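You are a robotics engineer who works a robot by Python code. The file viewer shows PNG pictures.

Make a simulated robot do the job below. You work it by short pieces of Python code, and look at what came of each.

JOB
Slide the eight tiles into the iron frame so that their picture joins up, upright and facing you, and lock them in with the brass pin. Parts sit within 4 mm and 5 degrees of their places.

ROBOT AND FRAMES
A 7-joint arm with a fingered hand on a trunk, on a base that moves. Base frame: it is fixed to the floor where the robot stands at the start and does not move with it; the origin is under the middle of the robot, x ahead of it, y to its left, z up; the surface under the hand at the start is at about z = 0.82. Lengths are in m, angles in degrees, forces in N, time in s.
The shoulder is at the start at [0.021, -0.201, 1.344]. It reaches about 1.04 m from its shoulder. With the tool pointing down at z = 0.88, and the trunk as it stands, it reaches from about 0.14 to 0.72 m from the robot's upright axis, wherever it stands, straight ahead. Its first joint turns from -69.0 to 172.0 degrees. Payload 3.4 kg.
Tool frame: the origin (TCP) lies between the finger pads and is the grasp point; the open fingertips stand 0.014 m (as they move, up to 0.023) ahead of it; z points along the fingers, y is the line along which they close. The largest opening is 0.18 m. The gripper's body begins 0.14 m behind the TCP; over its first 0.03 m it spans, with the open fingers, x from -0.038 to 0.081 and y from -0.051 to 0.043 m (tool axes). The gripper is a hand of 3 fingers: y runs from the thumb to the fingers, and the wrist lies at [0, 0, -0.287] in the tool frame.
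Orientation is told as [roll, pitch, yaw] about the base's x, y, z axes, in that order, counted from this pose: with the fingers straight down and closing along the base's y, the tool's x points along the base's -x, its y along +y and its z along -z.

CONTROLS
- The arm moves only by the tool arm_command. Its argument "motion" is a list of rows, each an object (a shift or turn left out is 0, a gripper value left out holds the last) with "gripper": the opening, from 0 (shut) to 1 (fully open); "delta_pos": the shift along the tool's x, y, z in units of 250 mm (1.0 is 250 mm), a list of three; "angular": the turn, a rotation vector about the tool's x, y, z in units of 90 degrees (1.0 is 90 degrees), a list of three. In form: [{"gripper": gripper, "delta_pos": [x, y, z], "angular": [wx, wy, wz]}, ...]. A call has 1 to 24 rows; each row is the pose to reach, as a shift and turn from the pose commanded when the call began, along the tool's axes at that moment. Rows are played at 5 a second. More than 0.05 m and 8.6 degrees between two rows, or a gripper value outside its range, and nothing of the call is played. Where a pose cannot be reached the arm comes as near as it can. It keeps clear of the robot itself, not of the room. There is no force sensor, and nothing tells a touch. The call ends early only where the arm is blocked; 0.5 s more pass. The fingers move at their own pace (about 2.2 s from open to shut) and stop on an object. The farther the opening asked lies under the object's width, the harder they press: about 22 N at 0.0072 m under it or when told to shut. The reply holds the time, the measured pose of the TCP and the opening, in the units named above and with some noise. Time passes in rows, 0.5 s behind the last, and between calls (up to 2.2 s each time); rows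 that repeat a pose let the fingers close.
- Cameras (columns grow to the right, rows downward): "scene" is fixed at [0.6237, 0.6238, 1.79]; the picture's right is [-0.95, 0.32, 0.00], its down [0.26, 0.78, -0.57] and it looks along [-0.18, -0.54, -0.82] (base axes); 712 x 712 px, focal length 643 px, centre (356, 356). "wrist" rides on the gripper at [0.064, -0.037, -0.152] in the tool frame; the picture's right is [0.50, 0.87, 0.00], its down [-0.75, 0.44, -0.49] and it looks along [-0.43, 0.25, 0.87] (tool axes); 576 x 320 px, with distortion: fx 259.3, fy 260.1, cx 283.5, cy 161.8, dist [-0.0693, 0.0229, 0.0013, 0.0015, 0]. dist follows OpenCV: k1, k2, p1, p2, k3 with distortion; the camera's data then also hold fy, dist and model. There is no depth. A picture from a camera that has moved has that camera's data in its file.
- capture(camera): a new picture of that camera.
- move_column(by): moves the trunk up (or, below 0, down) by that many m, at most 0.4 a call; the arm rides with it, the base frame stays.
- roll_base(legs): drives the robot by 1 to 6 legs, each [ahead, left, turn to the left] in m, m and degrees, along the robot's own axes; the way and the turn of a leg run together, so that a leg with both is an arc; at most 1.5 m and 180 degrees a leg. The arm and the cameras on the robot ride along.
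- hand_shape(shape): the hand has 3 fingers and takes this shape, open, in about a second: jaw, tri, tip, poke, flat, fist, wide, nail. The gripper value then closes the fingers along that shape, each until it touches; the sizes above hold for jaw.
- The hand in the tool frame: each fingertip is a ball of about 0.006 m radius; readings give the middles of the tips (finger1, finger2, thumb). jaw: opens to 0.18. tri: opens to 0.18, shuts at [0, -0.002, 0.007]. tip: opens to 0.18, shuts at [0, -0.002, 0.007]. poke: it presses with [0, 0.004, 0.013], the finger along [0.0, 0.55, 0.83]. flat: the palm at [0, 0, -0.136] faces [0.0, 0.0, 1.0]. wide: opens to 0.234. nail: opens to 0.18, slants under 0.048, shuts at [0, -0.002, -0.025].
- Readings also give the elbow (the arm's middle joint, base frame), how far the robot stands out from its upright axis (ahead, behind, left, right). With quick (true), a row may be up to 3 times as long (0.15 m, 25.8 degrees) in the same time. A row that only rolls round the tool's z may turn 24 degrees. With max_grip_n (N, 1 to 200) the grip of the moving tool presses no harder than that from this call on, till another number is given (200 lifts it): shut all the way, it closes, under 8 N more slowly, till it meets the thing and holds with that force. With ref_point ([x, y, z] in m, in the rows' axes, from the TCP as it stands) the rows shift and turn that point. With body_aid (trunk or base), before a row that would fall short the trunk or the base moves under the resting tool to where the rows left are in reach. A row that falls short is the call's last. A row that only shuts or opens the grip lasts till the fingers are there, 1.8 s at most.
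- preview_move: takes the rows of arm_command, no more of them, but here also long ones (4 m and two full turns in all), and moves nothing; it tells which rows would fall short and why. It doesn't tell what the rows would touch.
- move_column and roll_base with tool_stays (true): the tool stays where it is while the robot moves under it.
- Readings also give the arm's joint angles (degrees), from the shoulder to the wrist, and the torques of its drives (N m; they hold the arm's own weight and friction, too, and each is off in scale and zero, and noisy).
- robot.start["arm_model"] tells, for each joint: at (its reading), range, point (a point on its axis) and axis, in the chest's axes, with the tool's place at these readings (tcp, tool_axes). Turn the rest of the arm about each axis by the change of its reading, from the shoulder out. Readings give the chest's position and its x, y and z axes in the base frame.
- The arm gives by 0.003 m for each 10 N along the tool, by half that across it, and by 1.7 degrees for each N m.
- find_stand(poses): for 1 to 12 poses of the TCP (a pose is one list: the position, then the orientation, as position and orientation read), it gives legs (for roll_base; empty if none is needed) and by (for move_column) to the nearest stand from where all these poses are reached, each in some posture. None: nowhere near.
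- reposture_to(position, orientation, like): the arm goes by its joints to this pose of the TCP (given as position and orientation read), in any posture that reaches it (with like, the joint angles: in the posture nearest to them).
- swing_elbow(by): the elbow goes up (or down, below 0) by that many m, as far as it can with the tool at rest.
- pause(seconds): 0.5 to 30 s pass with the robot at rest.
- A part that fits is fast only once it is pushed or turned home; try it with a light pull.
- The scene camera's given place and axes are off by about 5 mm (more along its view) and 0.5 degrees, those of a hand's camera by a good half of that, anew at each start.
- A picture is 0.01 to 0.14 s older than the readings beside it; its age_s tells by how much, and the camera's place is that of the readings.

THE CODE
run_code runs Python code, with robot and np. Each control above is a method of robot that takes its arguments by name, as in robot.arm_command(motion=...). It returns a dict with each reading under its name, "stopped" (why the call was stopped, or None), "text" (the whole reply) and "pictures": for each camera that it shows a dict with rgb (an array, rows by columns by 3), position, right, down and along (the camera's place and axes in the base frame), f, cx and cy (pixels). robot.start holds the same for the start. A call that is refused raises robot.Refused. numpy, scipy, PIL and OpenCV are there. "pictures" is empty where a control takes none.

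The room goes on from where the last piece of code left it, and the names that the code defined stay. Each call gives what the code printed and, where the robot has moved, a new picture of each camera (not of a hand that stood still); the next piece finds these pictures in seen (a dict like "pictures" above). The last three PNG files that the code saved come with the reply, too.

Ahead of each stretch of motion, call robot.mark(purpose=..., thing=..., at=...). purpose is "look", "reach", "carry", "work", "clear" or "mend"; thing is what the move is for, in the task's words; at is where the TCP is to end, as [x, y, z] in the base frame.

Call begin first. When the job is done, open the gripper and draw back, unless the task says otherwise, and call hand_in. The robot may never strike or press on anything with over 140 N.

Request:
begin()

```text
The code runs in /workdir/runs/start0.
t: 0.0
position: [0.3877, -0.1718, 1.1759]
orientation: [0.0, 0.0, 0.0]
finger_gap: 0.1802
shape: jaw
fingertips: [[0.0828, 0.0484, 0.0069], [-0.0825, 0.0481, 0.007], [-0.0001, -0.0963, 0.0072]]
joint angles: [-24.3, 144.2, 25.5, 120.0, -49.5, 60.4, 133.2]
joint torques: [9.58, 7.03, 8.78, -3.35, 0.75, 0.06, 0.09]
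elbow: [0.1807, -0.4137, 1.6228]
trunk travel left (down, up): [-0.45, 0.092]
robot x, y, heading: [-0.0037, 0.002, -0.0]
stands out: [0.492, 0.255, 0.235, 0.505]
chest position: [0.0043, -0.0061, 1.3451]
chest axes: [[1.0, 0.0, -0.0068], [0.0, 1.0, 0.0041], [0.0068, -0.0041, 1.0]]
at 0 s; pictures: scene, wrist
```

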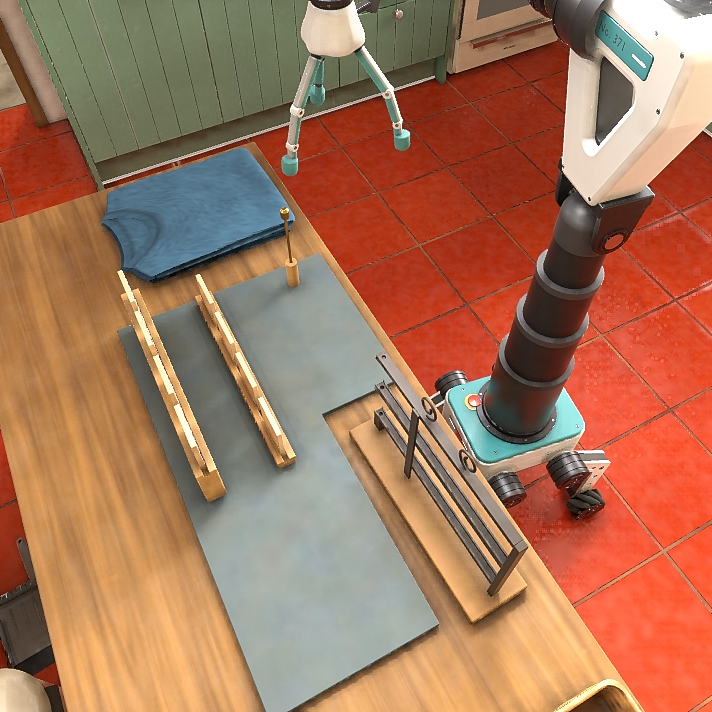

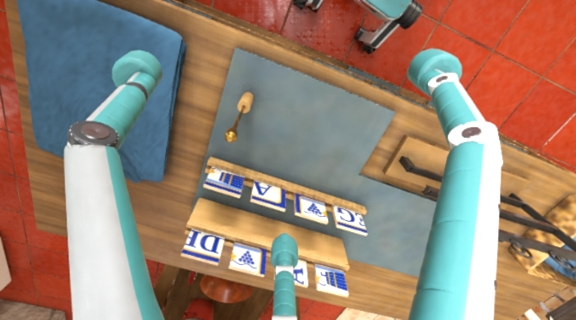

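```python
import numpy as np, cv2
from PIL import Image
print(robot.start.keys())
for k,v in robot.start.items():
    if k!='pictures': print(k, v)
for k,p in robot.start['pictures'].items():
    print(k,{a:b for a,b in p.items() if a!='rgb'})
P0=robot.start['pictures']
def crop(img,x0,y0,x1,y1,s,name):
    im=Image.fromarray(img).crop((x0,y0,x1,y1)).resize((int((x1-x0)*s),int((y1-y0)*s)),Image.LANCZOS); im.save(name)
crop(P0['scene']['rgb'],320,330,560,640,4,'a.png')
crop(P0['scene']['rgb'],100,190,340,520,4,'b.png')
crop(P0['wrist']['rgb'],160,130,400,310,5,'c.png')
```

```text
dict_keys(['stopped', 'text', 't', 'position', 'orientation', 'finger_gap', 'shape', 'fingertips', 'joint angles', 'joint torques', 'elbow', 'trunk travel left (down, up)', 'robot x, y, heading', 'stands out', 'chest position', 'chest axes', 'pictures', 'arm_model'])
stopped None
text t: 0.0
position: [0.3877, -0.1718, 1.1759]
orientation: [0.0, 0.0, 0.0]
finger_gap: 0.1802
shape: jaw
fingertips: [[0.0828, 0.0484, 0.0069], [-0.0825, 0.0481, 0.007], [-0.0001, -0.0963, 0.0072]]
joint angles: [-24.3, 144.2, 25.5, 120.0, -49.5, 60.4, 133.2]
joint torques: [9.58, 7.03, 8.78, -3.35, 0.75, 0.06, 0.09]
elbow: [0.1807, -0.4137, 1.6228]
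trunk travel left (down, up): [-0.45, 0.092]
robot x, y, heading: [-0.0037, 0.002, -0.0]
stands out: [0.492, 0.255, 0.235, 0.505]
chest position: [0.0043, -0.0061, 1.3451]
chest axes: [[1.0, 0.0, -0.0068], [0.0, 1.0, 0.0041], [0.0068, -0.0041, 1.0]]
t 0.0
position [0.3877, -0.1718, 1.1759]
orientation [0.0, 0.0, 0.0]
finger_gap 0.1802
shape jaw
fingertips [[0.0828, 0.0484, 0.0069], [-0.0825, 0.0481, 0.007], [-0.0001, -0.0963, 0.0072]]
joint angles [-24.3, 144.2, 25.5, 120.0, -49.5, 60.4, 133.2]
joint torques [9.58, 7.03, 8.78, -3.35, 0.75, 0.06, 0.09]
elbow [0.1807, -0.4137, 1.6228]
trunk travel left (down, up) [-0.45, 0.092]
robot x, y, heading [-0.0037, 0.002, -0.0]
stands out [0.492, 0.255, 0.235, 0.505]
chest position [0.0043, -0.0061, 1.3451]
chest axes [[1.0, 0.0, -0.0068], [0.0, 1.0, 0.0041], [0.0068, -0.0041, 1.0]]
arm_model {'at': [-24.29, 144.16, 25.46, 119.96, -49.54, 60.38, 133.23], 'range': [[-66.0, 170.0], [-23.0, 147.0], [-147.0, 147.0], [2.0, 144.0], [-164.0, 164.0], [-115.0, 115.0], [-172.0, 172.0]], 'point': [[0.0172, -0.1206, 0.0011], [0.0172, -0.1955, 0.0014], [0.0555, -0.2627, 0.087], [0.1747, -0.4085, 0.2823], [0.2712, -0.3518, 0.2446], [0.3797, -0.1604, 0.1249], [0.3801, -0.1608, 0.0699]], 'axis': [[0.0, -1.0, 0.0041], [-0.9123, 0.0017, 0.4095], [0.3319, -0.5826, 0.7419], [-0.1756, 0.7346, 0.6554], [0.6372, 0.5923, -0.4932], [-0.6849, 0.7286, -0.01], [0.0077, -0.0065, -0.9999]], 'slides': [False, False, False, False, False, False, False], 'tcp': [0.3819, -0.1623, -0.1623], 'tool_axes': [[-1.0, -0.0001, -0.0077], [-0.0001, 1.0, -0.0065], [0.0077, -0.0065, -0.9999]]}
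scene {'position': array([0.6237, 0.6238, 1.79  ]), 'right': array([-0.9483,  0.3174,  0.    ]), 'down': array([ 0.2602,  0.7774, -0.5726]), 'along': array([-0.1818, -0.543 , -0.8198]), 'f': 642.6, 'cx': 356.0, 'cy': 356.0, 'age_s': 0.094}
wrist {'position': array([ 0.3247, -0.2085,  1.3293]), 'right': array([-0.4994,  0.8664,  0.0025]), 'down': array([0.7548, 0.4337, 0.492 ]), 'along': array([ 0.4252,  0.2476, -0.8705]), 'f': 259.3, 'cx': 283.5, 'cy': 161.8, 'fy': 260.1, 'dist': array([-0.0693,  0.0229,  0.0013,  0.0015,  0.    ]), 'model': 'radial', 'age_s': 0.051}
at 0 s; pictures: a.png, b.png, c.png
```

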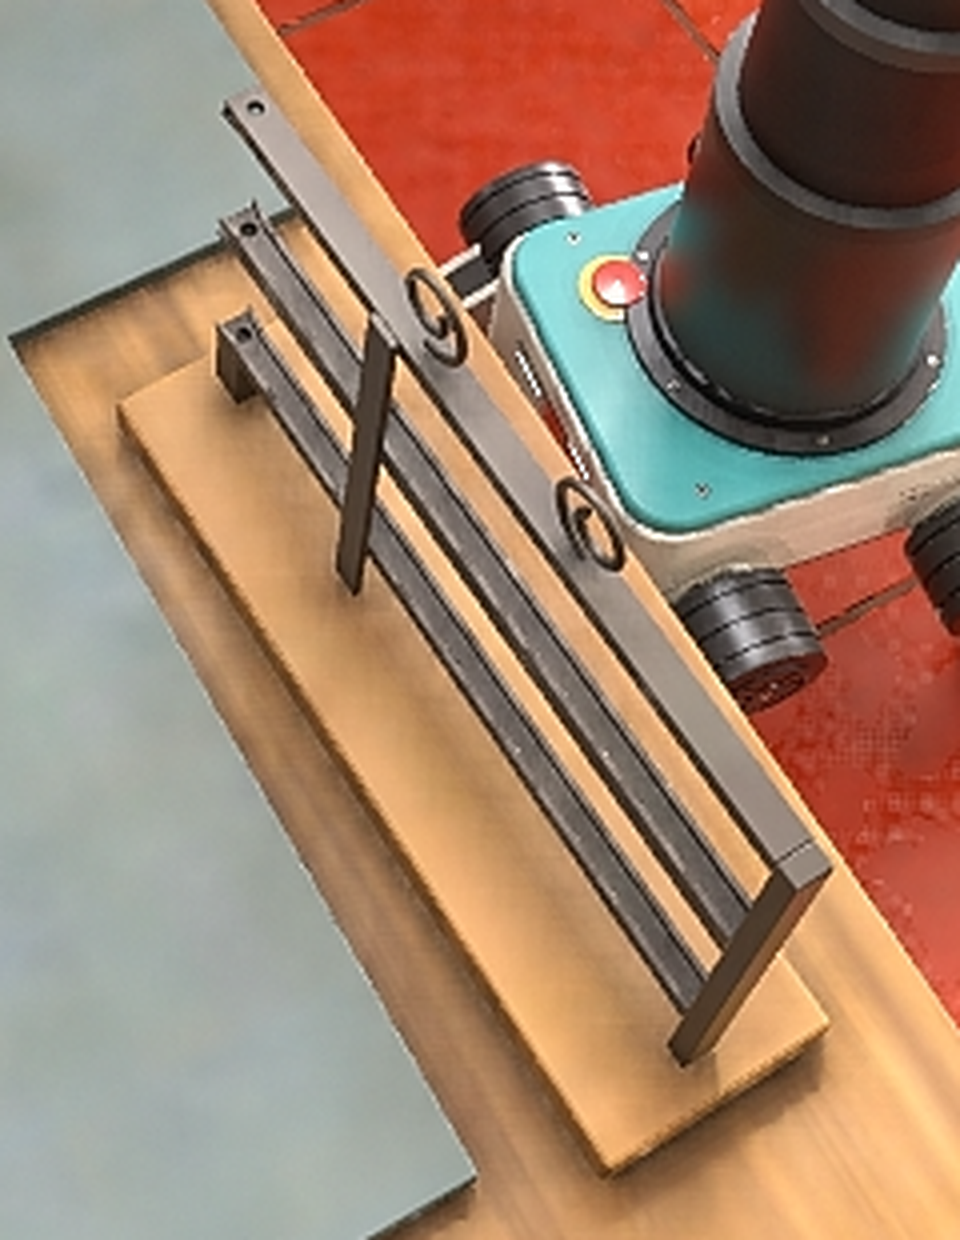

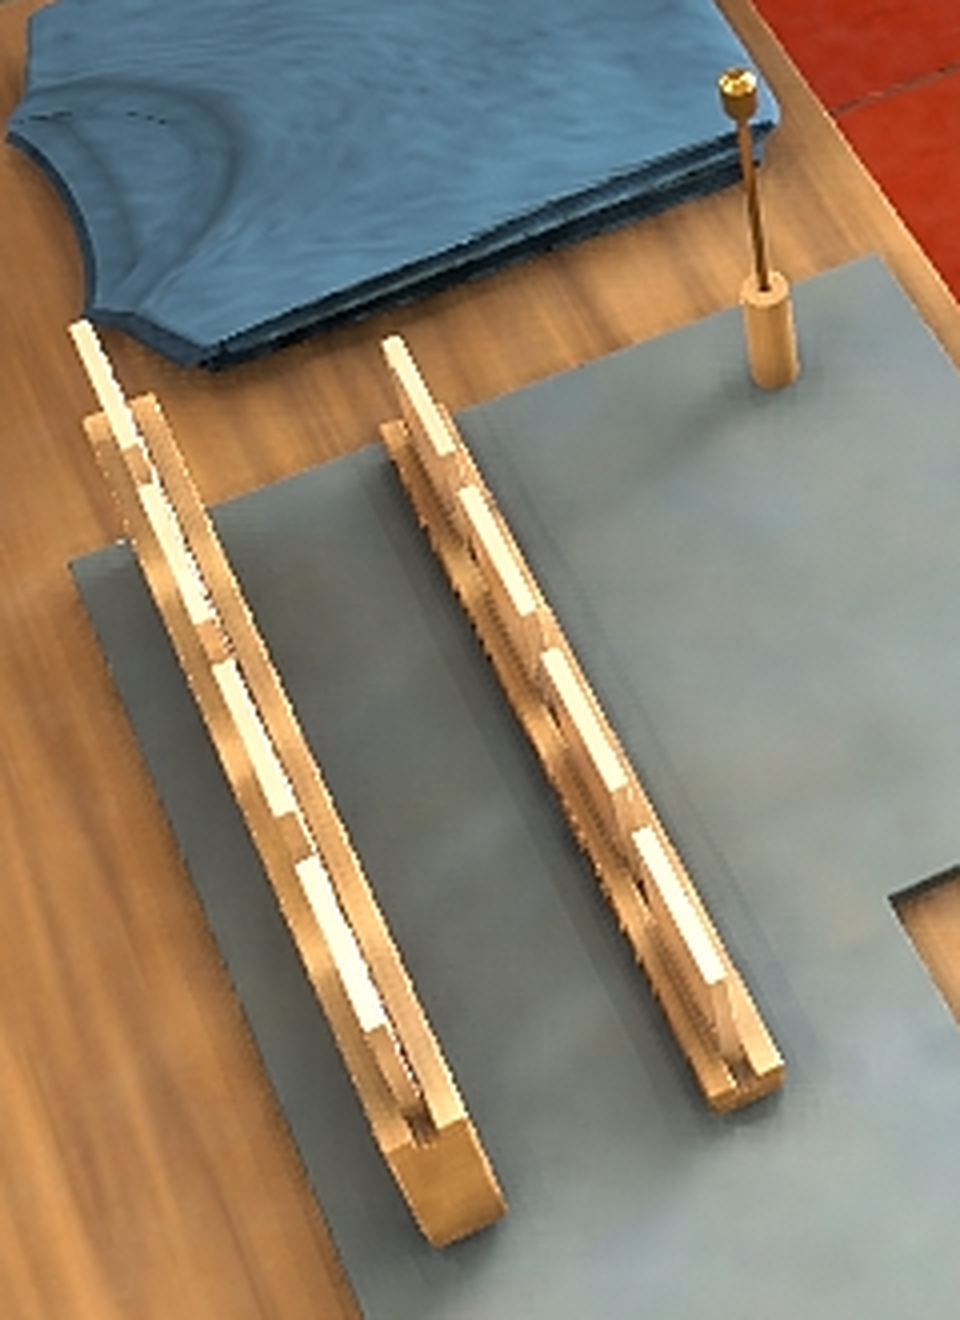

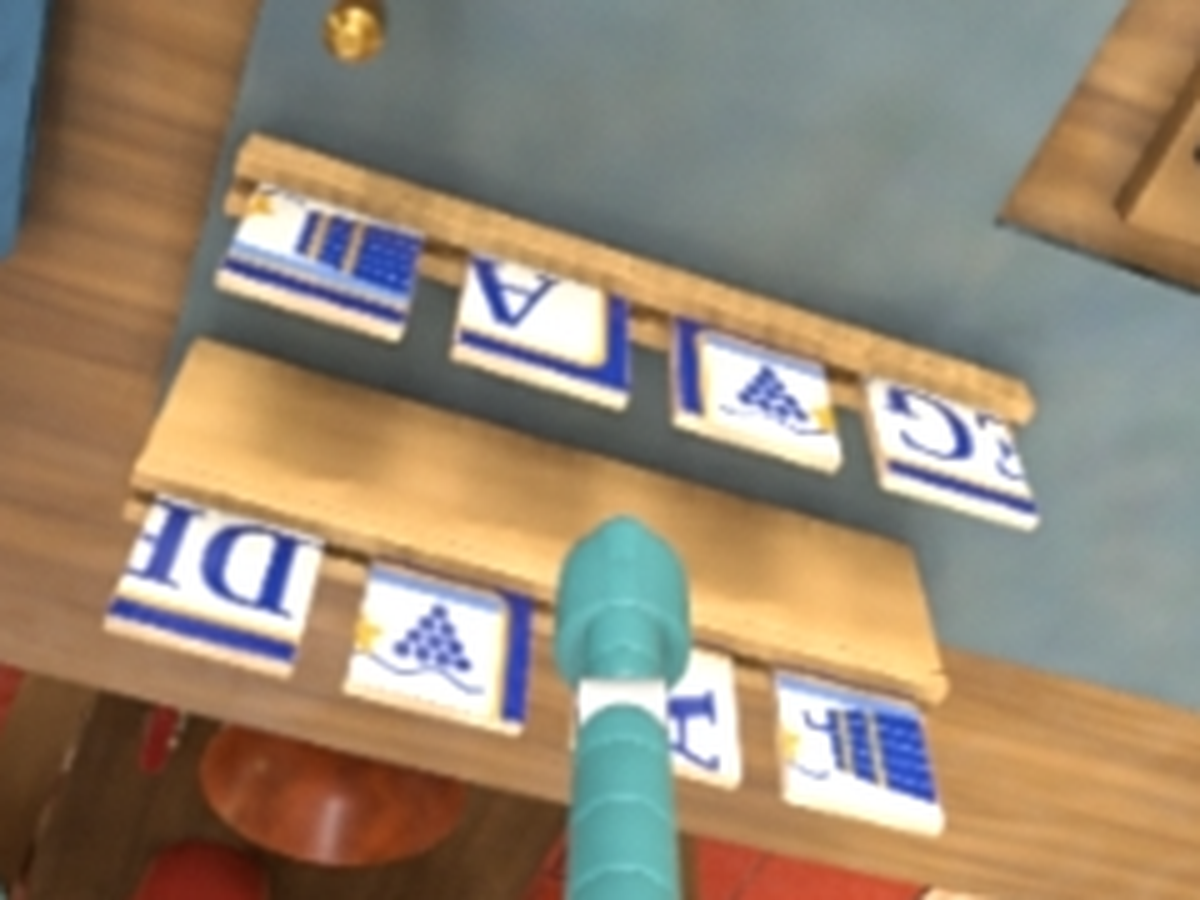

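```python
def cap(cam,n=1):
    ims=[]
    for i in range(n):
        r=robot.capture(camera=cam); p=r['pictures'][cam]; ims.append(p['rgb'].astype(float))
    p=dict(p); p['rgb']=np.clip(np.mean(ims,0)+.5,0,255).astype(np.uint8); p['stack']=ims
    return p,r
S0,r=cap('scene',8); W0,r=cap('wrist',8)
print(r['text'])
print({a:b for a,b in W0.items() if a not in('rgb','stack')})
print(np.std(S0['stack'],0).mean(),np.std(W0['stack'],0).mean())
def Rm(p): return np.array([p['right'],p['down'],p['along']])
def Km(p): return np.array([[p['f'],0,p['cx']],[0,p.get('fy',p['f']),p['cy']],[0,0,1]],float)
def proj(p,X):
    X=np.atleast_2d(np.array(X,float)); c=(X-p['position'])@Rm(p).T
    x=c[:,0]/c[:,2]; y=c[:,1]/c[:,2]
    if 'dist' in p and p['dist'] is not None:
        k1,k2,p1,p2,k3=p['dist']; r2=x*x+y*y; f=1+k1*r2+k2*r2**2+k3*r2**3
        x,y=x*f+2*p1*x*y+p2*(r2+2*x*x), y*f+p1*(r2+2*y*y)+2*p2*x*y
    return np.c_[x*p['f']+p['cx'], y*p.get('fy',p['f'])+p['cy']]
def ray(p,u):
    u=np.array(u,float).reshape(-1,1,2)
    n=cv2.undistortPointsIter(u,Km(p),np.array(p.get('dist',np.zeros(5)),float),None,None,(3,50,1e-10)).reshape(-1,2)
    d=np.c_[n,np.ones(len(n))]@np.linalg.inv(Rm(p)).T
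    return d/np.linalg.norm(d,axis=1,keepdims=True)
def onplane(p,u,val,ax=2):
    d=ray(p,u); t=(val-p['position'][ax])/d[:,ax]; return p['position']+d*t[:,None]
def tri(obs):
    A=np.zeros((3,3)); b=np.zeros(3)
    for p,u in obs:
        d=ray(p,u)[0]; M=np.eye(3)-np.outer(d,d); A+=M; b+=M@p['position']
    X=np.linalg.solve(A,b); return X,[np.round(proj(p,X)[0]-u,1) for p,u in obs]
def cropg(img,x0,y0,x1,y1,s,name,step=10,pts=None,gam=1):
    im=cv2.resize(img[y0:y1,x0:x1],None,fx=s,fy=s,interpolation=cv2.INTER_CUBIC)
    if gam!=1: im=(255*(im/255.)**gam).astype(np.uint8)
    im=np.ascontiguousarray(im)
    if step:
      for x in range((x0//step+1)*step,x1,step):
        X=int((x-x0+.5)*s); cv2.line(im,(X,0),(X,8),(255,255,0),1); cv2.putText(im,str(x),(X-12,20),0,.38,(255,255,0),1)
      for y in range((y0//step+1)*step,y1,step):
        Y=int((y-y0+.5)*s); cv2.line(im,(0,Y),(8,Y),(255,255,0),1); cv2.putText(im,str(y),(10,Y+4),0,.38,(255,255,0),1)
    if pts is not None:
        for u in pts: cv2.circle(im,(int((u[0]-x0+.5)*s),int((u[1]-y0+.5)*s)),3,(255,0,0),1)
    Image.fromarray(im).save(name); return im
cropg(W0['rgb'],170,140,380,305,6,'a.png')
cropg(W0['rgb'],350,110,576,290,5,'b.png')
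cropg(S0['rgb'],340,340,460,490,8,'c.png')
```

```text
taken
{'position': array([ 0.3247, -0.2085,  1.3293]), 'right': array([-0.4994,  0.8664,  0.0025]), 'down': array([0.7548, 0.4337, 0.492 ]), 'along': array([ 0.4252,  0.2476, -0.8705]), 'f': 259.3, 'cx': 283.5, 'cy': 161.8, 'fy': 260.1, 'dist': array([-0.0693,  0.0229,  0.0013,  0.0015,  0.    ]), 'model': 'radial', 'age_s': 0.051}
0.6970193500650955 4.4350211698041635
at 0 s; pictures: a.png, b.png, c.png
```

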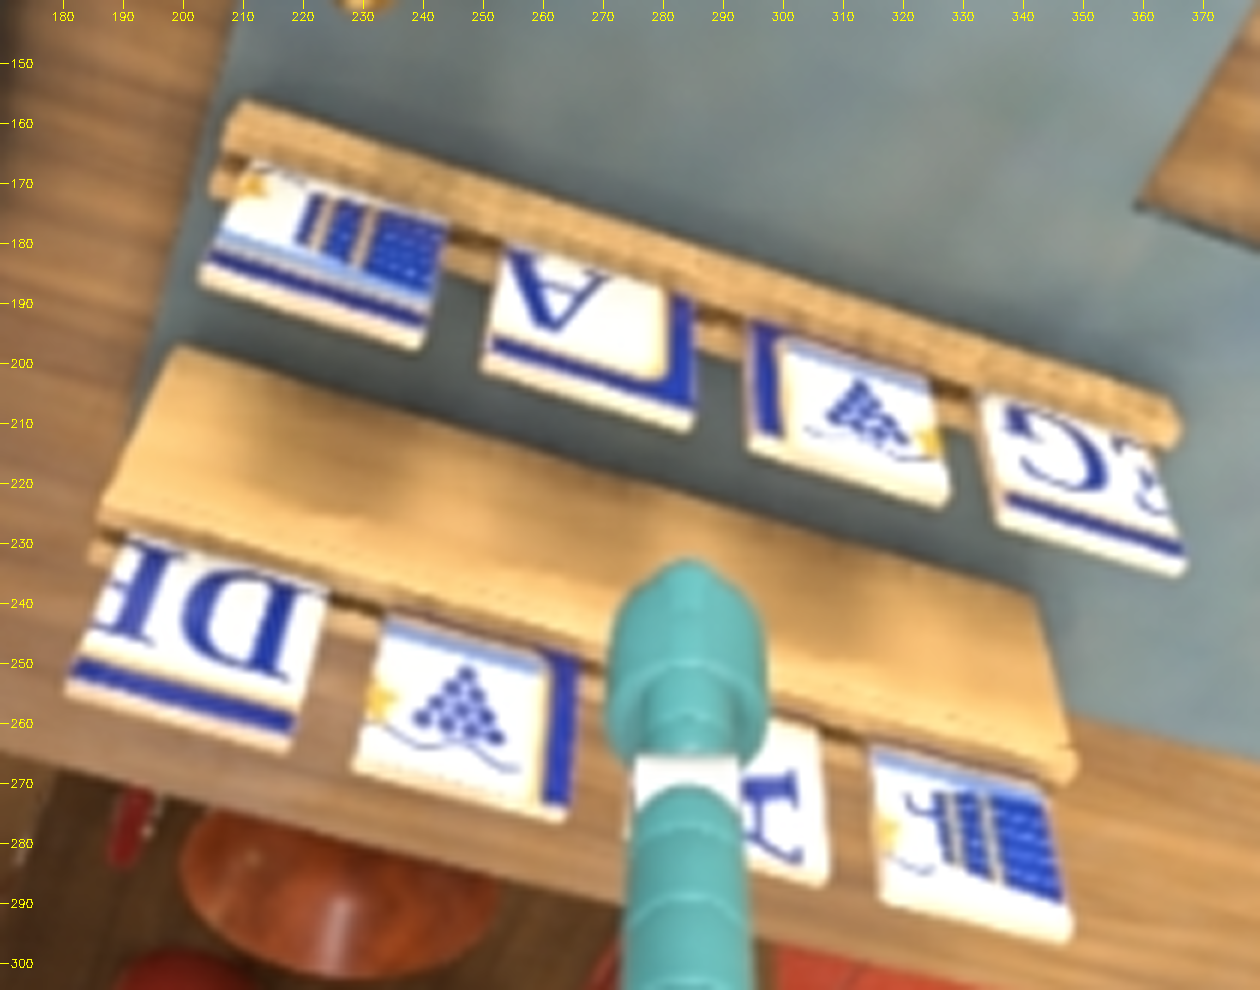

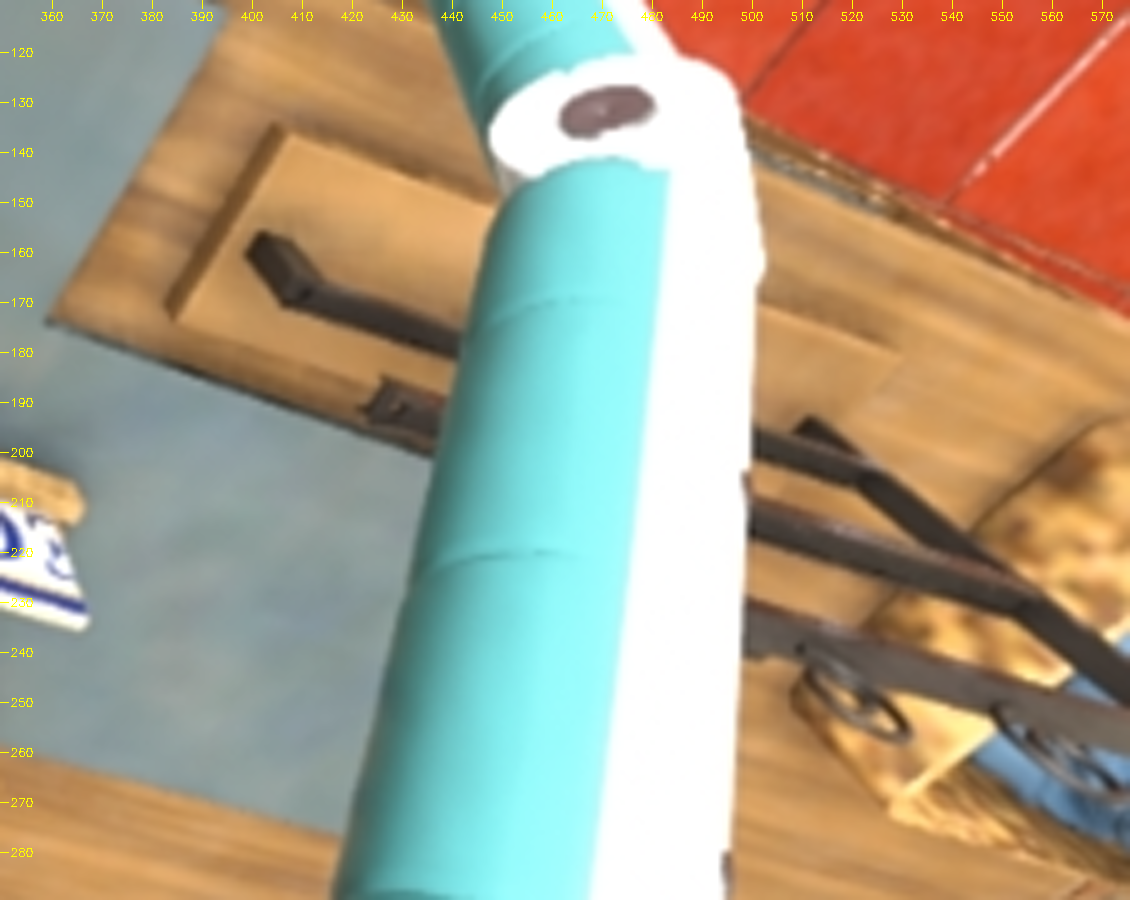

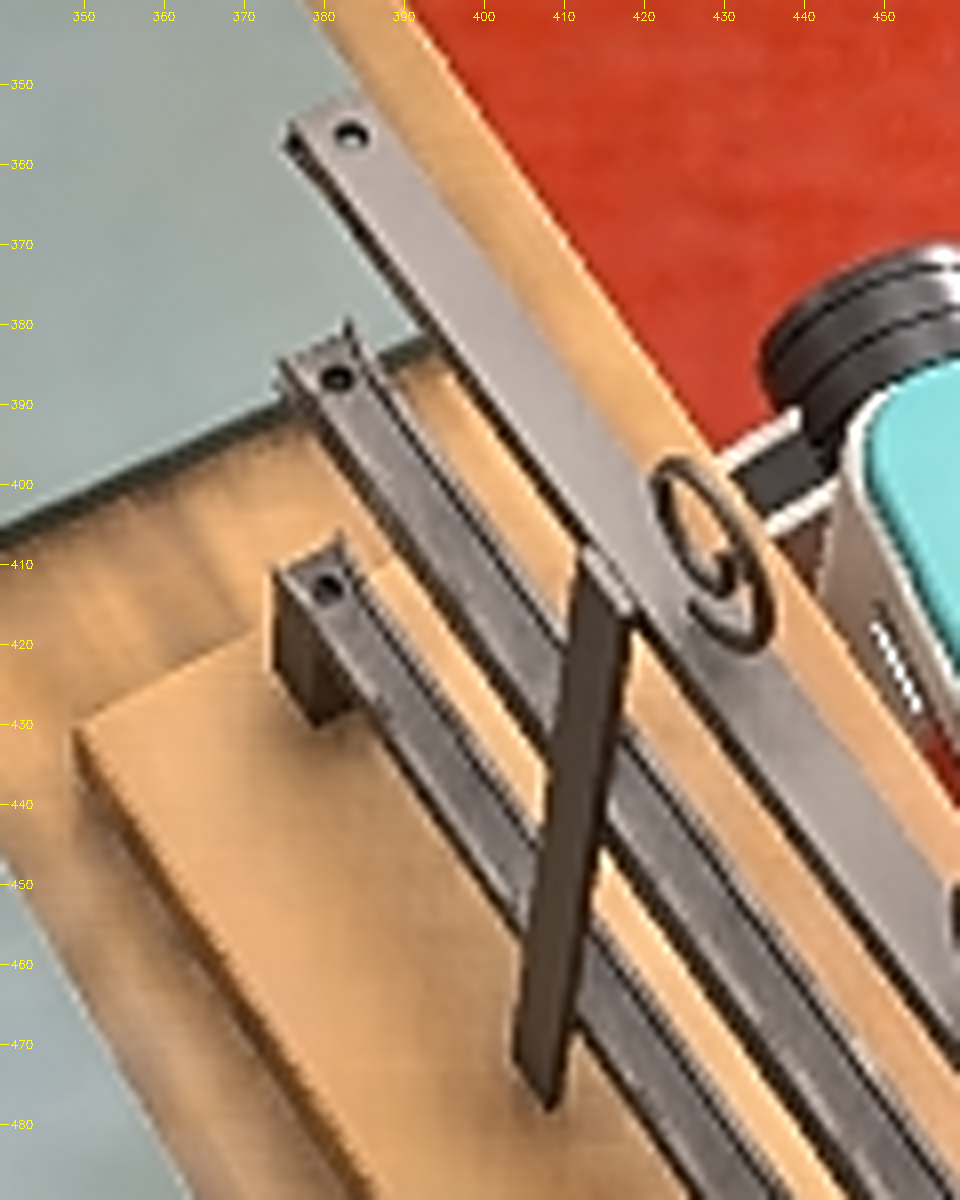

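```python
cropg(S0['rgb'],110,260,230,400,8,'a.png')
cropg(S0['rgb'],150,370,305,510,7,'b.png')
cropg(S0['rgb'],440,470,540,630,7,'c.png')
for n,w,s in [('matcorner',(359,173.5),(322.5,414)),('knob',(231,136),(284.5,212.5)),('hole0',(409,167),(380.5,413)),('hole1',(429,191),(381.7,386.8)),
  ('base corner top',(385.5,173.5),(349,430.5))]:
    print(n,tri([(W0,w),(S0,s)]))
```

```text
matcorner (array([0.5051195 , 0.09111944, 0.84130003]), [array([-0.,  0.]), array([0.1, 0. ])])
knob (array([ 0.47425551, -0.20050179,  1.02944192]), [array([-1.6,  1.1]), array([1.3, 0.6])])
hole0 (array([0.42345052, 0.14350614, 0.88602473]), [array([ 1. , -0.6]), array([-1.3,  0. ])])
hole1 (array([0.42390592, 0.14463151, 0.96732359]), [array([ 0.8, -0.4]), array([-1.,  0.])])
base corner top (array([0.47332714, 0.13864994, 0.8476955 ]), [array([-0.1,  0. ]), array([0.1, 0. ])])
at 0 s; pictures: a.png, b.png, c.png
```

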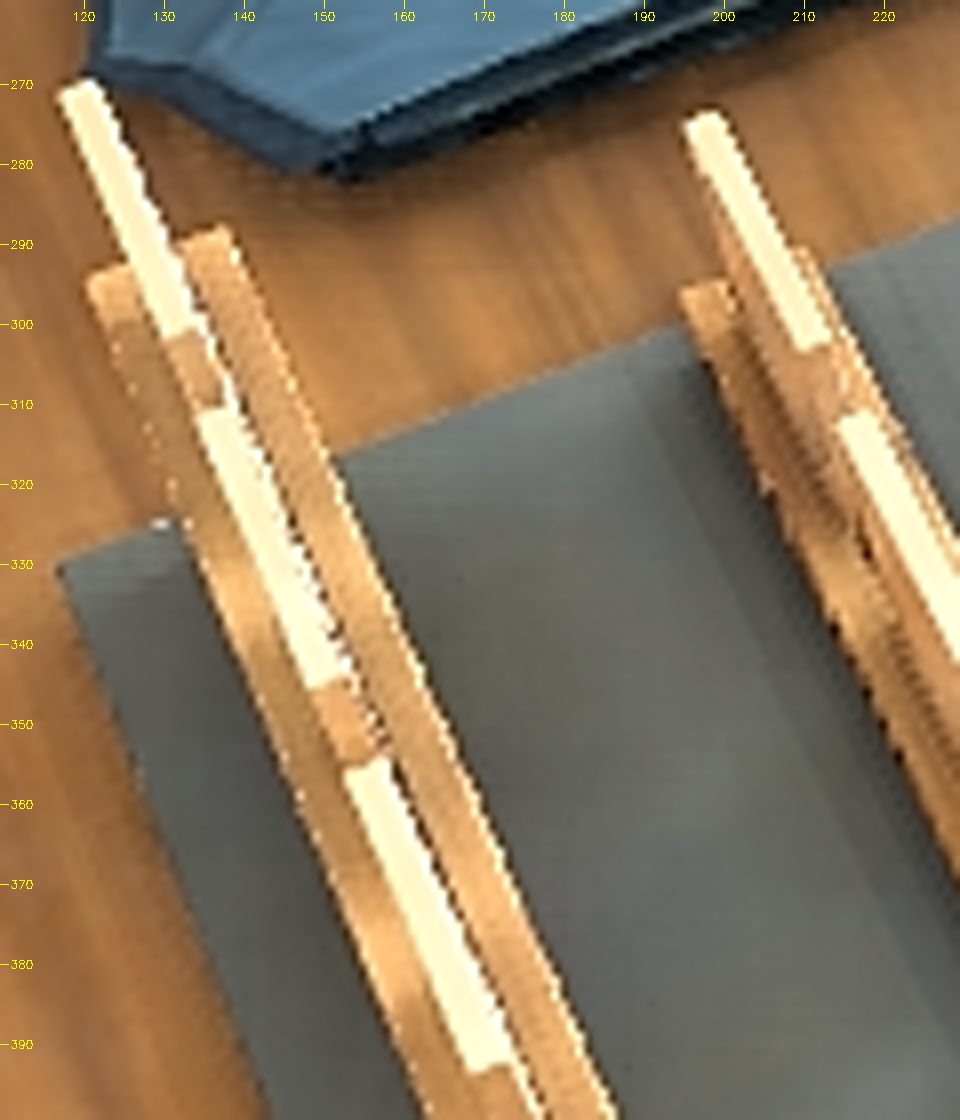

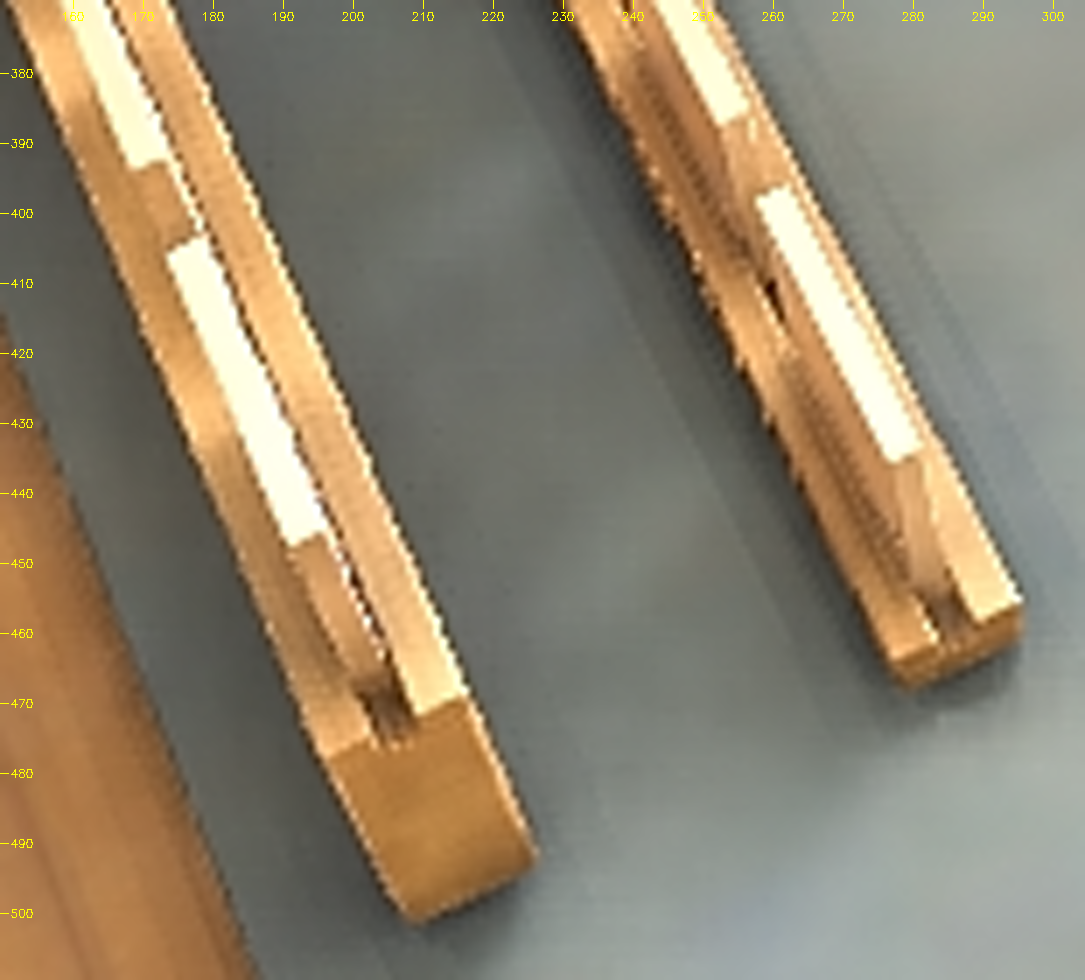

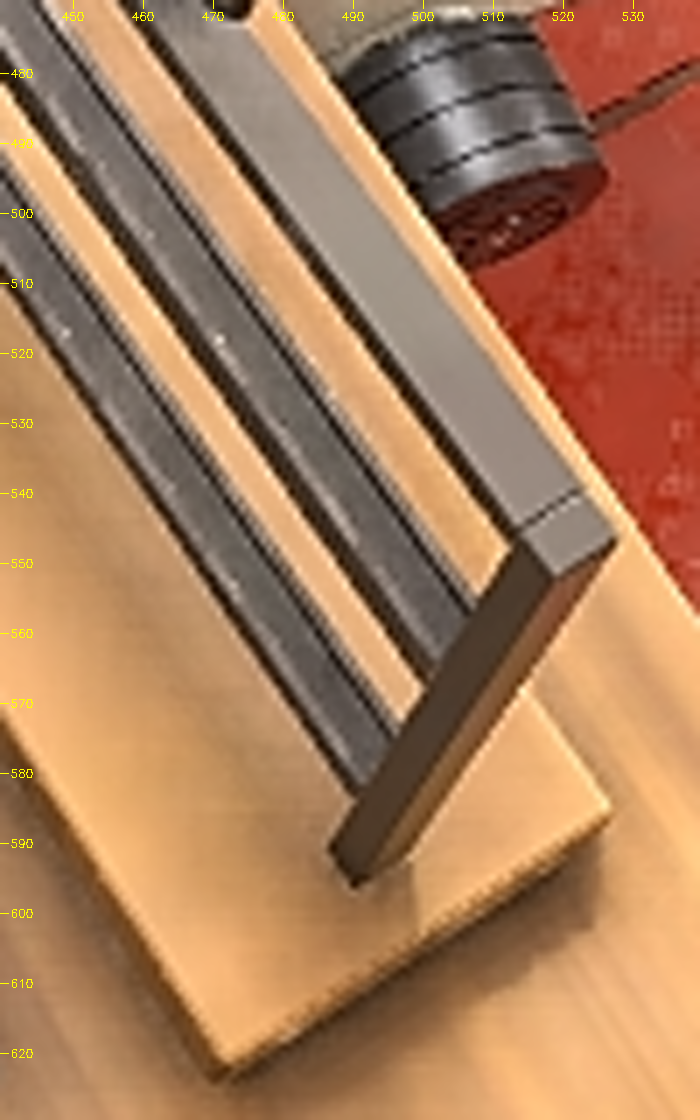

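```python
C={'F1a':((202.5,186.5),(195,275)),'F1b':((239,197.5),(210.3,303.6)),'F2a':((250,201),(214.2,312.2)),'F3b':((327,224),(252.5,387.3)),'F4a':((336,227),(257.7,397.8)),'F4b':((367,235.5),(276.5,435.5)),
'B1a':((180.3,254.7),(117,271.3)),'B1b':((217.3,264.7),(130,302)),'B2a':((228.2,267.8),(134.2,311.5)),'B2b':((263.5,276.3),(148.2,345.5)),'B3b':((307,287),(168,393.7)),'B4a':((316.5,289.7),(173.5,405.5)),'B4b':((348,296.5),(190.5,447.5))}
T={}
for n,(w,s) in C.items():
    X,e=tri([(W0,w),(S0,s)]); T[n]=X; print(n,np.round(X,4),e)
def rectify(p,O,U,V,wu,hv,s=4000):
    O=np.array(O);U=np.array(U);V=np.array(V)
    a,b=np.meshgrid(np.arange(int(wu*s))/s,np.arange(int(hv*s))/s)
    X=O+a.reshape(-1,1)*U+b.reshape(-1,1)*V
    u=proj(p,X).astype(np.float32)
    return cv2.remap(p['rgb'],u[:,0].reshape(a.shape),u[:,1].reshape(a.shape),cv2.INTER_CUBIC)
out=[]
for a,b in [('B1a','B4b'),('F1a','F4b')]:
    U=T[a]-T[b]; U[2]=0; U/=np.linalg.norm(U); n=np.array([-U[1],U[0],0])
    print(U,n, np.degrees(np.arctan2(U[0],-U[1])))
    O=T[b]-0.02*U-0.009*n+[0,0,.02]
    out.append(rectify(W0,O,U,[0,0,-1],.39,.11,3200))
Image.fromarray(np.vstack(out)).save('a.png')
for z in (1.04,1.05,1.06):
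    print(z,onplane(S0,[(383.3,356.2),(513.5,545.5),(522.7,539.5),(519,552),(527.5,546.5),(376,355),(384,351.5)],z).round(4))
```

```text
F1a [ 0.6475 -0.2027  0.9282] [array([-1.8,  1.2]), array([1.9, 1.2])]
F1b [ 0.6352 -0.1306  0.9276] [array([-1.1,  0.8]), array([1.4, 0.7])]
F2a [ 0.6321 -0.1086  0.9282] [array([-1.3,  0.9]), array([1.7, 0.8])]
F3b [0.606  0.0579 0.9263] [array([-0.5,  0.4]), array([0.8, 0.2])]
F4a [0.6031 0.0792 0.9264] [array([-0.3,  0.2]), array([0.5, 0.1])]
F4b [0.5912 0.1529 0.9257] [array([-0.5,  0.4]), array([0.9, 0.2])]
B1a [ 0.7663 -0.1851  0.9956] [array([-2.3,  1.7]), array([2.4, 2.1])]
B1b [ 0.7545 -0.1126  0.9959] [array([-1.8,  1.4]), array([2.2, 1.6])]
B2a [ 0.7507 -0.0906  0.9965] [array([-1.6,  1.3]), array([2. , 1.5])]
B2b [ 0.7394 -0.0183  0.9955] [array([-1.4,  1.1]), array([2. , 1.2])]
B3b [0.7247 0.0765 0.9953] [array([-1.1,  0.9]), array([1.9, 0.9])]
B4a [0.7209 0.0985 0.9958] [array([-0.8,  0.6]), array([1.4, 0.6])]
B4b [0.7094 0.1722 0.9951] [array([-0.9,  0.7]), array([1.8, 0.6])]
[ 0.15738919 -0.98753665  0.        ] [0.98753665 0.15738919 0.        ] 9.05538788189967
[ 0.15652521 -0.98767396  0.        ] [0.98767396 0.15652521 0.        ] 9.005264262345133
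1.04 [[0.4207 0.1397 1.04  ]
 [0.3677 0.4448 1.04  ]
 [0.3541 0.4418 1.04  ]
 [0.3651 0.4538 1.04  ]
 [0.3526 0.4511 1.04  ]
 [0.4298 0.1344 1.04  ]
 [0.417  0.1323 1.04  ]]
1.05 [[0.4234 0.1462 1.05  ]
 [0.3711 0.4472 1.05  ]
 [0.3577 0.4442 1.05  ]
 [0.3685 0.4561 1.05  ]
 [0.3562 0.4534 1.05  ]
 [0.4324 0.141  1.05  ]
 [0.4197 0.1389 1.05  ]]
1.06 [[0.4261 0.1526 1.06  ]
 [0.3746 0.4496 1.06  ]
 [0.3613 0.4466 1.06  ]
 [0.372  0.4584 1.06  ]
 [0.3598 0.4557 1.06  ]
 [0.435  0.1475 1.06  ]
 [0.4225 0.1454 1.06  ]]
at 0 s; pictures: a.png
```

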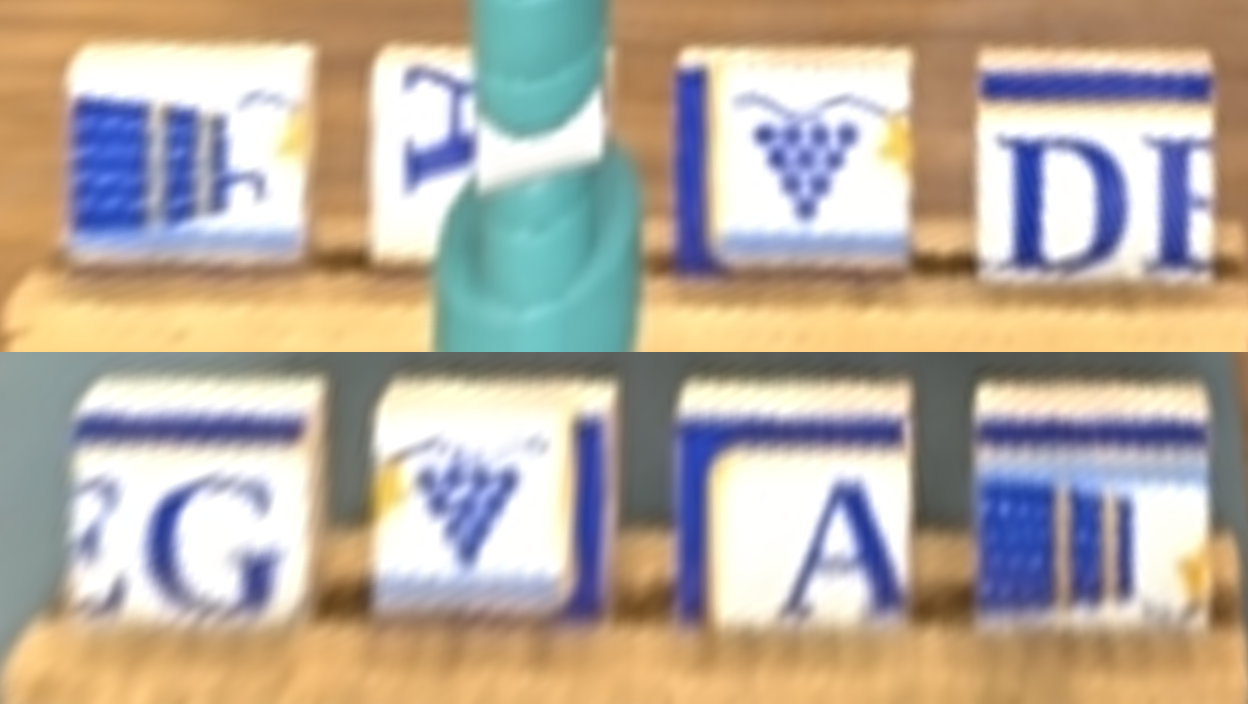

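```python
from scipy.spatial.transform import Rotation as Rot, Slerp
from scipy.optimize import least_squares, minimize
AM=robot.start['arm_model']
q0=np.array(AM['at']); rng=np.array(AM['range']); PT=np.array(AM['point']); AX=np.array(AM['axis']); AX/=np.linalg.norm(AX,axis=1,keepdims=True)
R0=np.diag([-1.,1,-1])
def ori2R(o): return Rot.from_euler('xyz',o,degrees=True).as_matrix()@R0
def R2ori(R): return Rot.from_matrix(R@R0.T).as_euler('xyz',degrees=True)
def fk(q,chest=None):
    cp,cR=chest if chest is not None else (np.array(robot.start['chest position']),np.array(robot.start['chest axes']).T)
    R=np.eye(3); t=np.zeros(3); pts=[]
    for i in range(7):
        pts.append(R@PT[i]+t)
        Ri=Rot.from_rotvec(AX[i]*np.radians(q[i]-q0[i])).as_matrix(); ti=PT[i]-Ri@PT[i]
        t=R@ti+t; R=R@Ri
    p=R@np.array(AM['tcp'])+t; Rt=R@np.array(AM['tool_axes']).T
    return cp+cR@p, cR@Rt, np.array([cp+cR@x for x in pts])
def ik(p,R,qi,chest=None,w=1e-4,margin=6):
    def f(q):
        a,b,_=fk(q,chest); return np.r_[(a-p),0.3*Rot.from_matrix(b@R.T).as_rotvec(),w*np.radians(q-qi)*10]
    s=least_squares(f,np.clip(qi,rng[:,0]+margin+.1,rng[:,1]-margin-.1),bounds=(rng[:,0]+margin,rng[:,1]-margin))
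    return s.x,np.linalg.norm(s.fun[:6])
def frame(yaw):
    a=np.radians(yaw); return np.array([np.cos(a),np.sin(a),0]),np.array([-np.sin(a),np.cos(a),0])
Z=np.array([0,0,1.])
def Rg(yaw,th,opt=1):
    n,u=frame(yaw); t=np.radians(th); z=u*np.sin(t)-Z*np.cos(t); y=n*opt; return np.c_[np.cross(y,z),y,z]
poses={'F2':((0.622,-0.095,0.895),9,45),'insU0':((0.437,0.05,1.01),11,45),'insU1':((0.425,0.13,1.01),11,45),'B1':((0.759,-0.17,0.965),9,45),'F4':((0.597,0.093,0.895),9,45),
'B3':((0.73,0.02,0.965),9,45),'F1L':((0.635,-0.15,0.90),9,-45),'F1':((0.635,-0.19,0.90),9,45),'B4':((0.715,0.113,0.965),9,45),'insL0':((0.437,0.05,.93),11,45),'insL1':((0.425,0.13,.93),11,45),
'pin':((0.474,-0.2,1.03),9,0),'pinup':((0.423,0.145,1.25),9,0),'pindn':((0.423,0.145,1.06),9,0)}
for opt in (1,-1):
    ps=[list(p)+list(R2ori(Rg(y,t,opt))) for p,y,t in poses.values()]
    print(opt,robot.find_stand(poses=ps[:12])['text'])
cp0=np.array(robot.start['chest position']); cR0=np.array(robot.start['chest axes']).T
for opt,seeds in ((1,[q0, np.r_[q0[:6],-147]]),(-1,[np.r_[q0[:6],33]])):
  for sd in seeds:
    for d in ([0.1,0,0],[0.1,0,-0.08]):
        print('opt',opt,sd[6],d)
        q=sd
        for k,(p,y,t) in poses.items():
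            q,e=ik(np.array(p),Rg(y,t,opt),q,(cp0+d,cR0)); print('  ',k,q.round(0),round(e,4),fk(q,(cp0+d,cR0))[2][3].round(2))
```

```text
1 legs: [[0.075, -0.075, 0.0]]
by: -0.4
-1 legs: [[0.075, -0.075, 0.0]]
by: -0.4
opt 1 133.23 [0.1, 0, 0]
   F2 [-60. 141.   8. 112.  28.  25. 119.] 0.0911 [ 0.4  -0.44  1.47]
   insU0 [-60. 141.  22. 138.  31.   4. 123.] 0.0253 [ 0.4  -0.43  1.47]
   insU1 [-60. 141.  27. 138.  11.   4. 146.] 0.0847 [ 0.4  -0.43  1.47]
   B1 [-60. 141.  11.  90.  16.  42. 136.] 0.1043 [ 0.4  -0.44  1.47]
   F4 [-60. 141.  31. 132.  94.  -3.  67.] 0.1652 [ 0.4  -0.43  1.47]
   B3 [-60. 141.  42. 110. 149. -23.  17.] 0.1443 [ 0.4  -0.43  1.48]
   F1L [-60. 141.  34. 133.  67. -69.  81.] 0.1984 [ 0.4  -0.43  1.48]
   F1 [-60. 135.  27. 105. 158. -33.  -8.] 0.0856 [ 0.38 -0.46  1.46]
   B4 [-60. 141.  44. 121. 126. -14.  43.] 0.1839 [ 0.4  -0.43  1.48]
   insL0 [-60. 141.  32. 138. 131.  -6.  30.] 0.0809 [ 0.4  -0.43  1.48]
   insL1 [-60. 141.  38. 138. 137.  -8.  28.] 0.1385 [ 0.4  -0.43  1.48]
   pin [-42. 141.  29. 138. 103. -49.  64.] 0.0256 [ 0.35 -0.43  1.55]
   pinup [-59. 141.  96. 138. 121. -71.  91.] 0.144 [ 0.4  -0.42  1.51]
   pindn [-60. 141.  69. 138. 111. -53.  81.] 0.1787 [ 0.4  -0.42  1.49]
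opt 1 133.23 [0.1, 0, -0.08]
   F2 [-60. 141.  12. 104.  15.  35. 135.] 0.039 [ 0.4  -0.44  1.39]
   insU0 [-54. 141.  26. 132.  -5.  16. 166.] 0.0026 [ 0.39 -0.43  1.42]
   insU1 [-60. 141.  34. 136.  -4.   7. 166.] 0.0479 [ 0.4  -0.43  1.4 ]
   B1 [-60. 141.  16.  82.   9.  53. 145.] 0.0678 [ 0.4  -0.44  1.39]
   F4 [-60. 141.  41. 129. 118. -11.  50.] 0.1152 [ 0.4  -0.43  1.4 ]
   B3 [-60. 141.  48. 105. 152. -31.  17.] 0.1048 [ 0.4  -0.43  1.4 ]
   F1L [-60. 141.  44. 133.  74. -79.  78.] 0.1651 [ 0.4  -0.43  1.4 ]
   F1 [-60. 132.  34. 100. 158. -44.  -6.] 0.0423 [ 0.37 -0.48  1.38]
   B4 [-60. 141.  52. 116. 136. -22.  37.] 0.1451 [ 0.4  -0.42  1.4 ]
   insL0 [-60. 141.  40. 138. 128. -11.  39.] 0.0262 [ 0.4  -0.43  1.4 ]
   insL1 [-60. 141.  46. 138. 131. -13.  41.] 0.0899 [ 0.4  -0.43  1.4 ]
   pin [-29. 141.  31. 138. 119. -55.  55.] 0.0199 [ 0.3  -0.43  1.52]
   pinup [-49. 141.  98. 134. 131. -72.  89.] 0.1475 [ 0.36 -0.42  1.48]
   pindn [-60. 141.  81. 138. 116. -62.  85.] 0.1571 [ 0.4  -0.42  1.42]
opt 1 -147.0 [0.1, 0, 0]
   F2 [ -60.  140.   22.  111.  -39.   18. -166.] 0.1441 [ 0.4  -0.44  1.47]
   insU0 [ -60.  141.   29.  130.  -36.   11. -166.] 0.0451 [ 0.4  -0.43  1.47]
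   insU1 [ -60.  141.   32.  133.  -33.    8. -166.] 0.0902 [ 0.4  -0.43  1.48]
   B1 [ -60.  137.   29.   93.  -36.   35. -166.] 0.1701 [ 0.39 -0.45  1.47]
   F4 [ -60.  141.   28.  119.  -34.   11. -166.] 0.1842 [ 0.4  -0.43  1.47]
   B3 [ -60.  141.   33.  104.  -31.   23. -166.] 0.1683 [ 0.4  -0.43  1.48]
   F1L [ -60.  141.   40.  113. -102.   67. -121.] 0.2068 [ 0.4  -0.43  1.48]
   F1 [ -60.  127.   23.  107.  -48.   27. -166.] 0.1507 [ 0.35 -0.5   1.44]
   B4 [ -60.  141.   35.  110.  -29.   19. -166.] 0.1993 [ 0.4  -0.43  1.48]
   insL0 [ -60.  141.   22.  131.  -40.    6. -166.] 0.0999 [ 0.4  -0.43  1.47]
   insL1 [ -60.  141.   26.  133.  -37.    5. -166.] 0.1441 [ 0.4  -0.43  1.47]
   pin [ -41.  141.   22.  123.  -70.   46. -135.] 0.0 [ 0.35 -0.43  1.55]
   pinup [ -59.  141.   84.  122.  -60.   70. -108.] 0.1511 [ 0.4  -0.42  1.51]
   pindn [ -60.  141.   62.  129.  -74.   50. -108.] 0.1734 [ 0.4  -0.42  1.49]
opt 1 -147.0 [0.1, 0, -0.08]
   F2 [ -60.  134.   30.  108.  -39.   30. -166.] 0.1071 [ 0.38 -0.47  1.38]
   insU0 [ -60.  136.   37.  127.  -33.   21. -166.] 0.0053 [ 0.39 -0.45  1.39]
   insU1 [ -60.  141.   39.  131.  -28.   13. -166.] 0.0454 [ 0.4  -0.43  1.4 ]
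   B1 [ -60.  134.   37.   88.  -35.   46. -166.] 0.1423 [ 0.38 -0.46  1.38]
   F4 [ -60.  141.   33.  117.  -31.   16. -166.] 0.1321 [ 0.4  -0.43  1.4 ]
   B3 [ -60.  141.   39.  100.  -28.   32. -166.] 0.1283 [ 0.4  -0.43  1.4 ]
   F1L [ -60.  141.   48.  113.  -99.   77. -123.] 0.1735 [ 0.4  -0.43  1.4 ]
   F1 [ -60.  122.   33.  104.  -46.   40. -166.] 0.1202 [ 0.33 -0.52  1.35]
   B4 [ -60.  141.   40.  106.  -26.   24. -166.] 0.158 [ 0.4  -0.43  1.4 ]
   insL0 [ -60.  141.   29.  130.  -36.   11. -166.] 0.0451 [ 0.4  -0.43  1.39]
   insL1 [ -60.  141.   32.  133.  -33.    8. -166.] 0.0902 [ 0.4  -0.43  1.4 ]
   pin [ -29.  141.   19.  124.  -59.   53. -144.] 0.0 [ 0.3  -0.44  1.52]
   pinup [ -48.  141.   82.  118.  -50.   72. -112.] 0.1541 [ 0.36 -0.42  1.47]
   pindn [ -60.  141.   72.  127.  -68.   59. -108.] 0.1574 [ 0.4  -0.42  1.41]
opt -1 33.0 [0.1, 0, 0]
   F2 [-60. 141.   8. 112.  28.  25. -61.] 0.0911 [ 0.4  -0.44  1.47]
   insU0 [-60. 141.  22. 138.  31.   4. -57.] 0.0253 [ 0.4  -0.43  1.47]
   insU1 [-60. 141.  27. 138.  11.   4. -34.] 0.0847 [ 0.4  -0.43  1.47]
   B1 [-60. 141.  11.  90.  16.  42. -44.] 0.1043 [ 0.4  -0.44  1.47]
   F4 [ -60.  141.   31.  132.   94.   -3. -113.] 0.1652 [ 0.4  -0.43  1.47]
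   B3 [ -60.  141.   42.  110.  149.  -23. -163.] 0.1443 [ 0.4  -0.43  1.48]
   F1L [-60. 141.  34. 133.  67. -69. -99.] 0.1984 [ 0.4  -0.43  1.48]
   F1 [ -60.  132.   29.  113.  139.  -27. -166.] 0.1013 [ 0.37 -0.48  1.45]
   B4 [ -60.  141.   44.  121.  126.  -14. -137.] 0.1839 [ 0.4  -0.43  1.48]
   insL0 [ -60.  141.   32.  138.  131.   -6. -150.] 0.0809 [ 0.4  -0.43  1.48]
   insL1 [ -60.  141.   38.  138.  137.   -8. -152.] 0.1385 [ 0.4  -0.43  1.48]
   pin [ -42.  141.   29.  138.  103.  -49. -116.] 0.0256 [ 0.35 -0.43  1.55]
   pinup [-59. 141.  96. 138. 121. -71. -89.] 0.144 [ 0.4  -0.42  1.51]
   pindn [-60. 141.  69. 138. 111. -53. -99.] 0.1787 [ 0.4  -0.42  1.49]
opt -1 33.0 [0.1, 0, -0.08]
   F2 [-60. 141.  12. 104.  15.  35. -45.] 0.039 [ 0.4  -0.44  1.39]
   insU0 [-54. 141.  27. 131.  -8.  16. -10.] 0.0 [ 0.39 -0.43  1.42]
   insU1 [-60. 141.  39. 131. -27.  13.  13.] 0.0454 [ 0.4  -0.43  1.4 ]
   B1 [-60. 141.  16.  82.   9.  53. -35.] 0.0678 [ 0.4  -0.44  1.39]
   F4 [ -60.  141.   41.  129.  118.  -11. -130.] 0.1152 [ 0.4  -0.43  1.4 ]
   B3 [ -60.  141.   48.  105.  152.  -31. -163.] 0.1048 [ 0.4  -0.43  1.4 ]
   F1L [ -60.  141.   44.  133.   74.  -79. -102.] 0.1651 [ 0.4  -0.43  1.4 ]
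   F1 [ -60.  127.   39.  108.  141.  -41. -166.] 0.0672 [ 0.35 -0.5   1.37]
   B4 [ -60.  141.   52.  116.  136.  -22. -143.] 0.1451 [ 0.4  -0.42  1.4 ]
   insL0 [ -60.  141.   40.  138.  128.  -11. -141.] 0.0262 [ 0.4  -0.43  1.4 ]
   insL1 [ -60.  141.   46.  138.  131.  -13. -139.] 0.0899 [ 0.4  -0.43  1.4 ]
   pin [ -29.  141.   31.  138.  119.  -55. -125.] 0.0199 [ 0.3  -0.43  1.52]
   pinup [-49. 141.  98. 134. 131. -72. -91.] 0.1475 [ 0.36 -0.42  1.48]
   pindn [-60. 141.  81. 138. 116. -62. -95.] 0.1571 [ 0.4  -0.42  1.42]
at 0 s; pictures: scene, wrist
```

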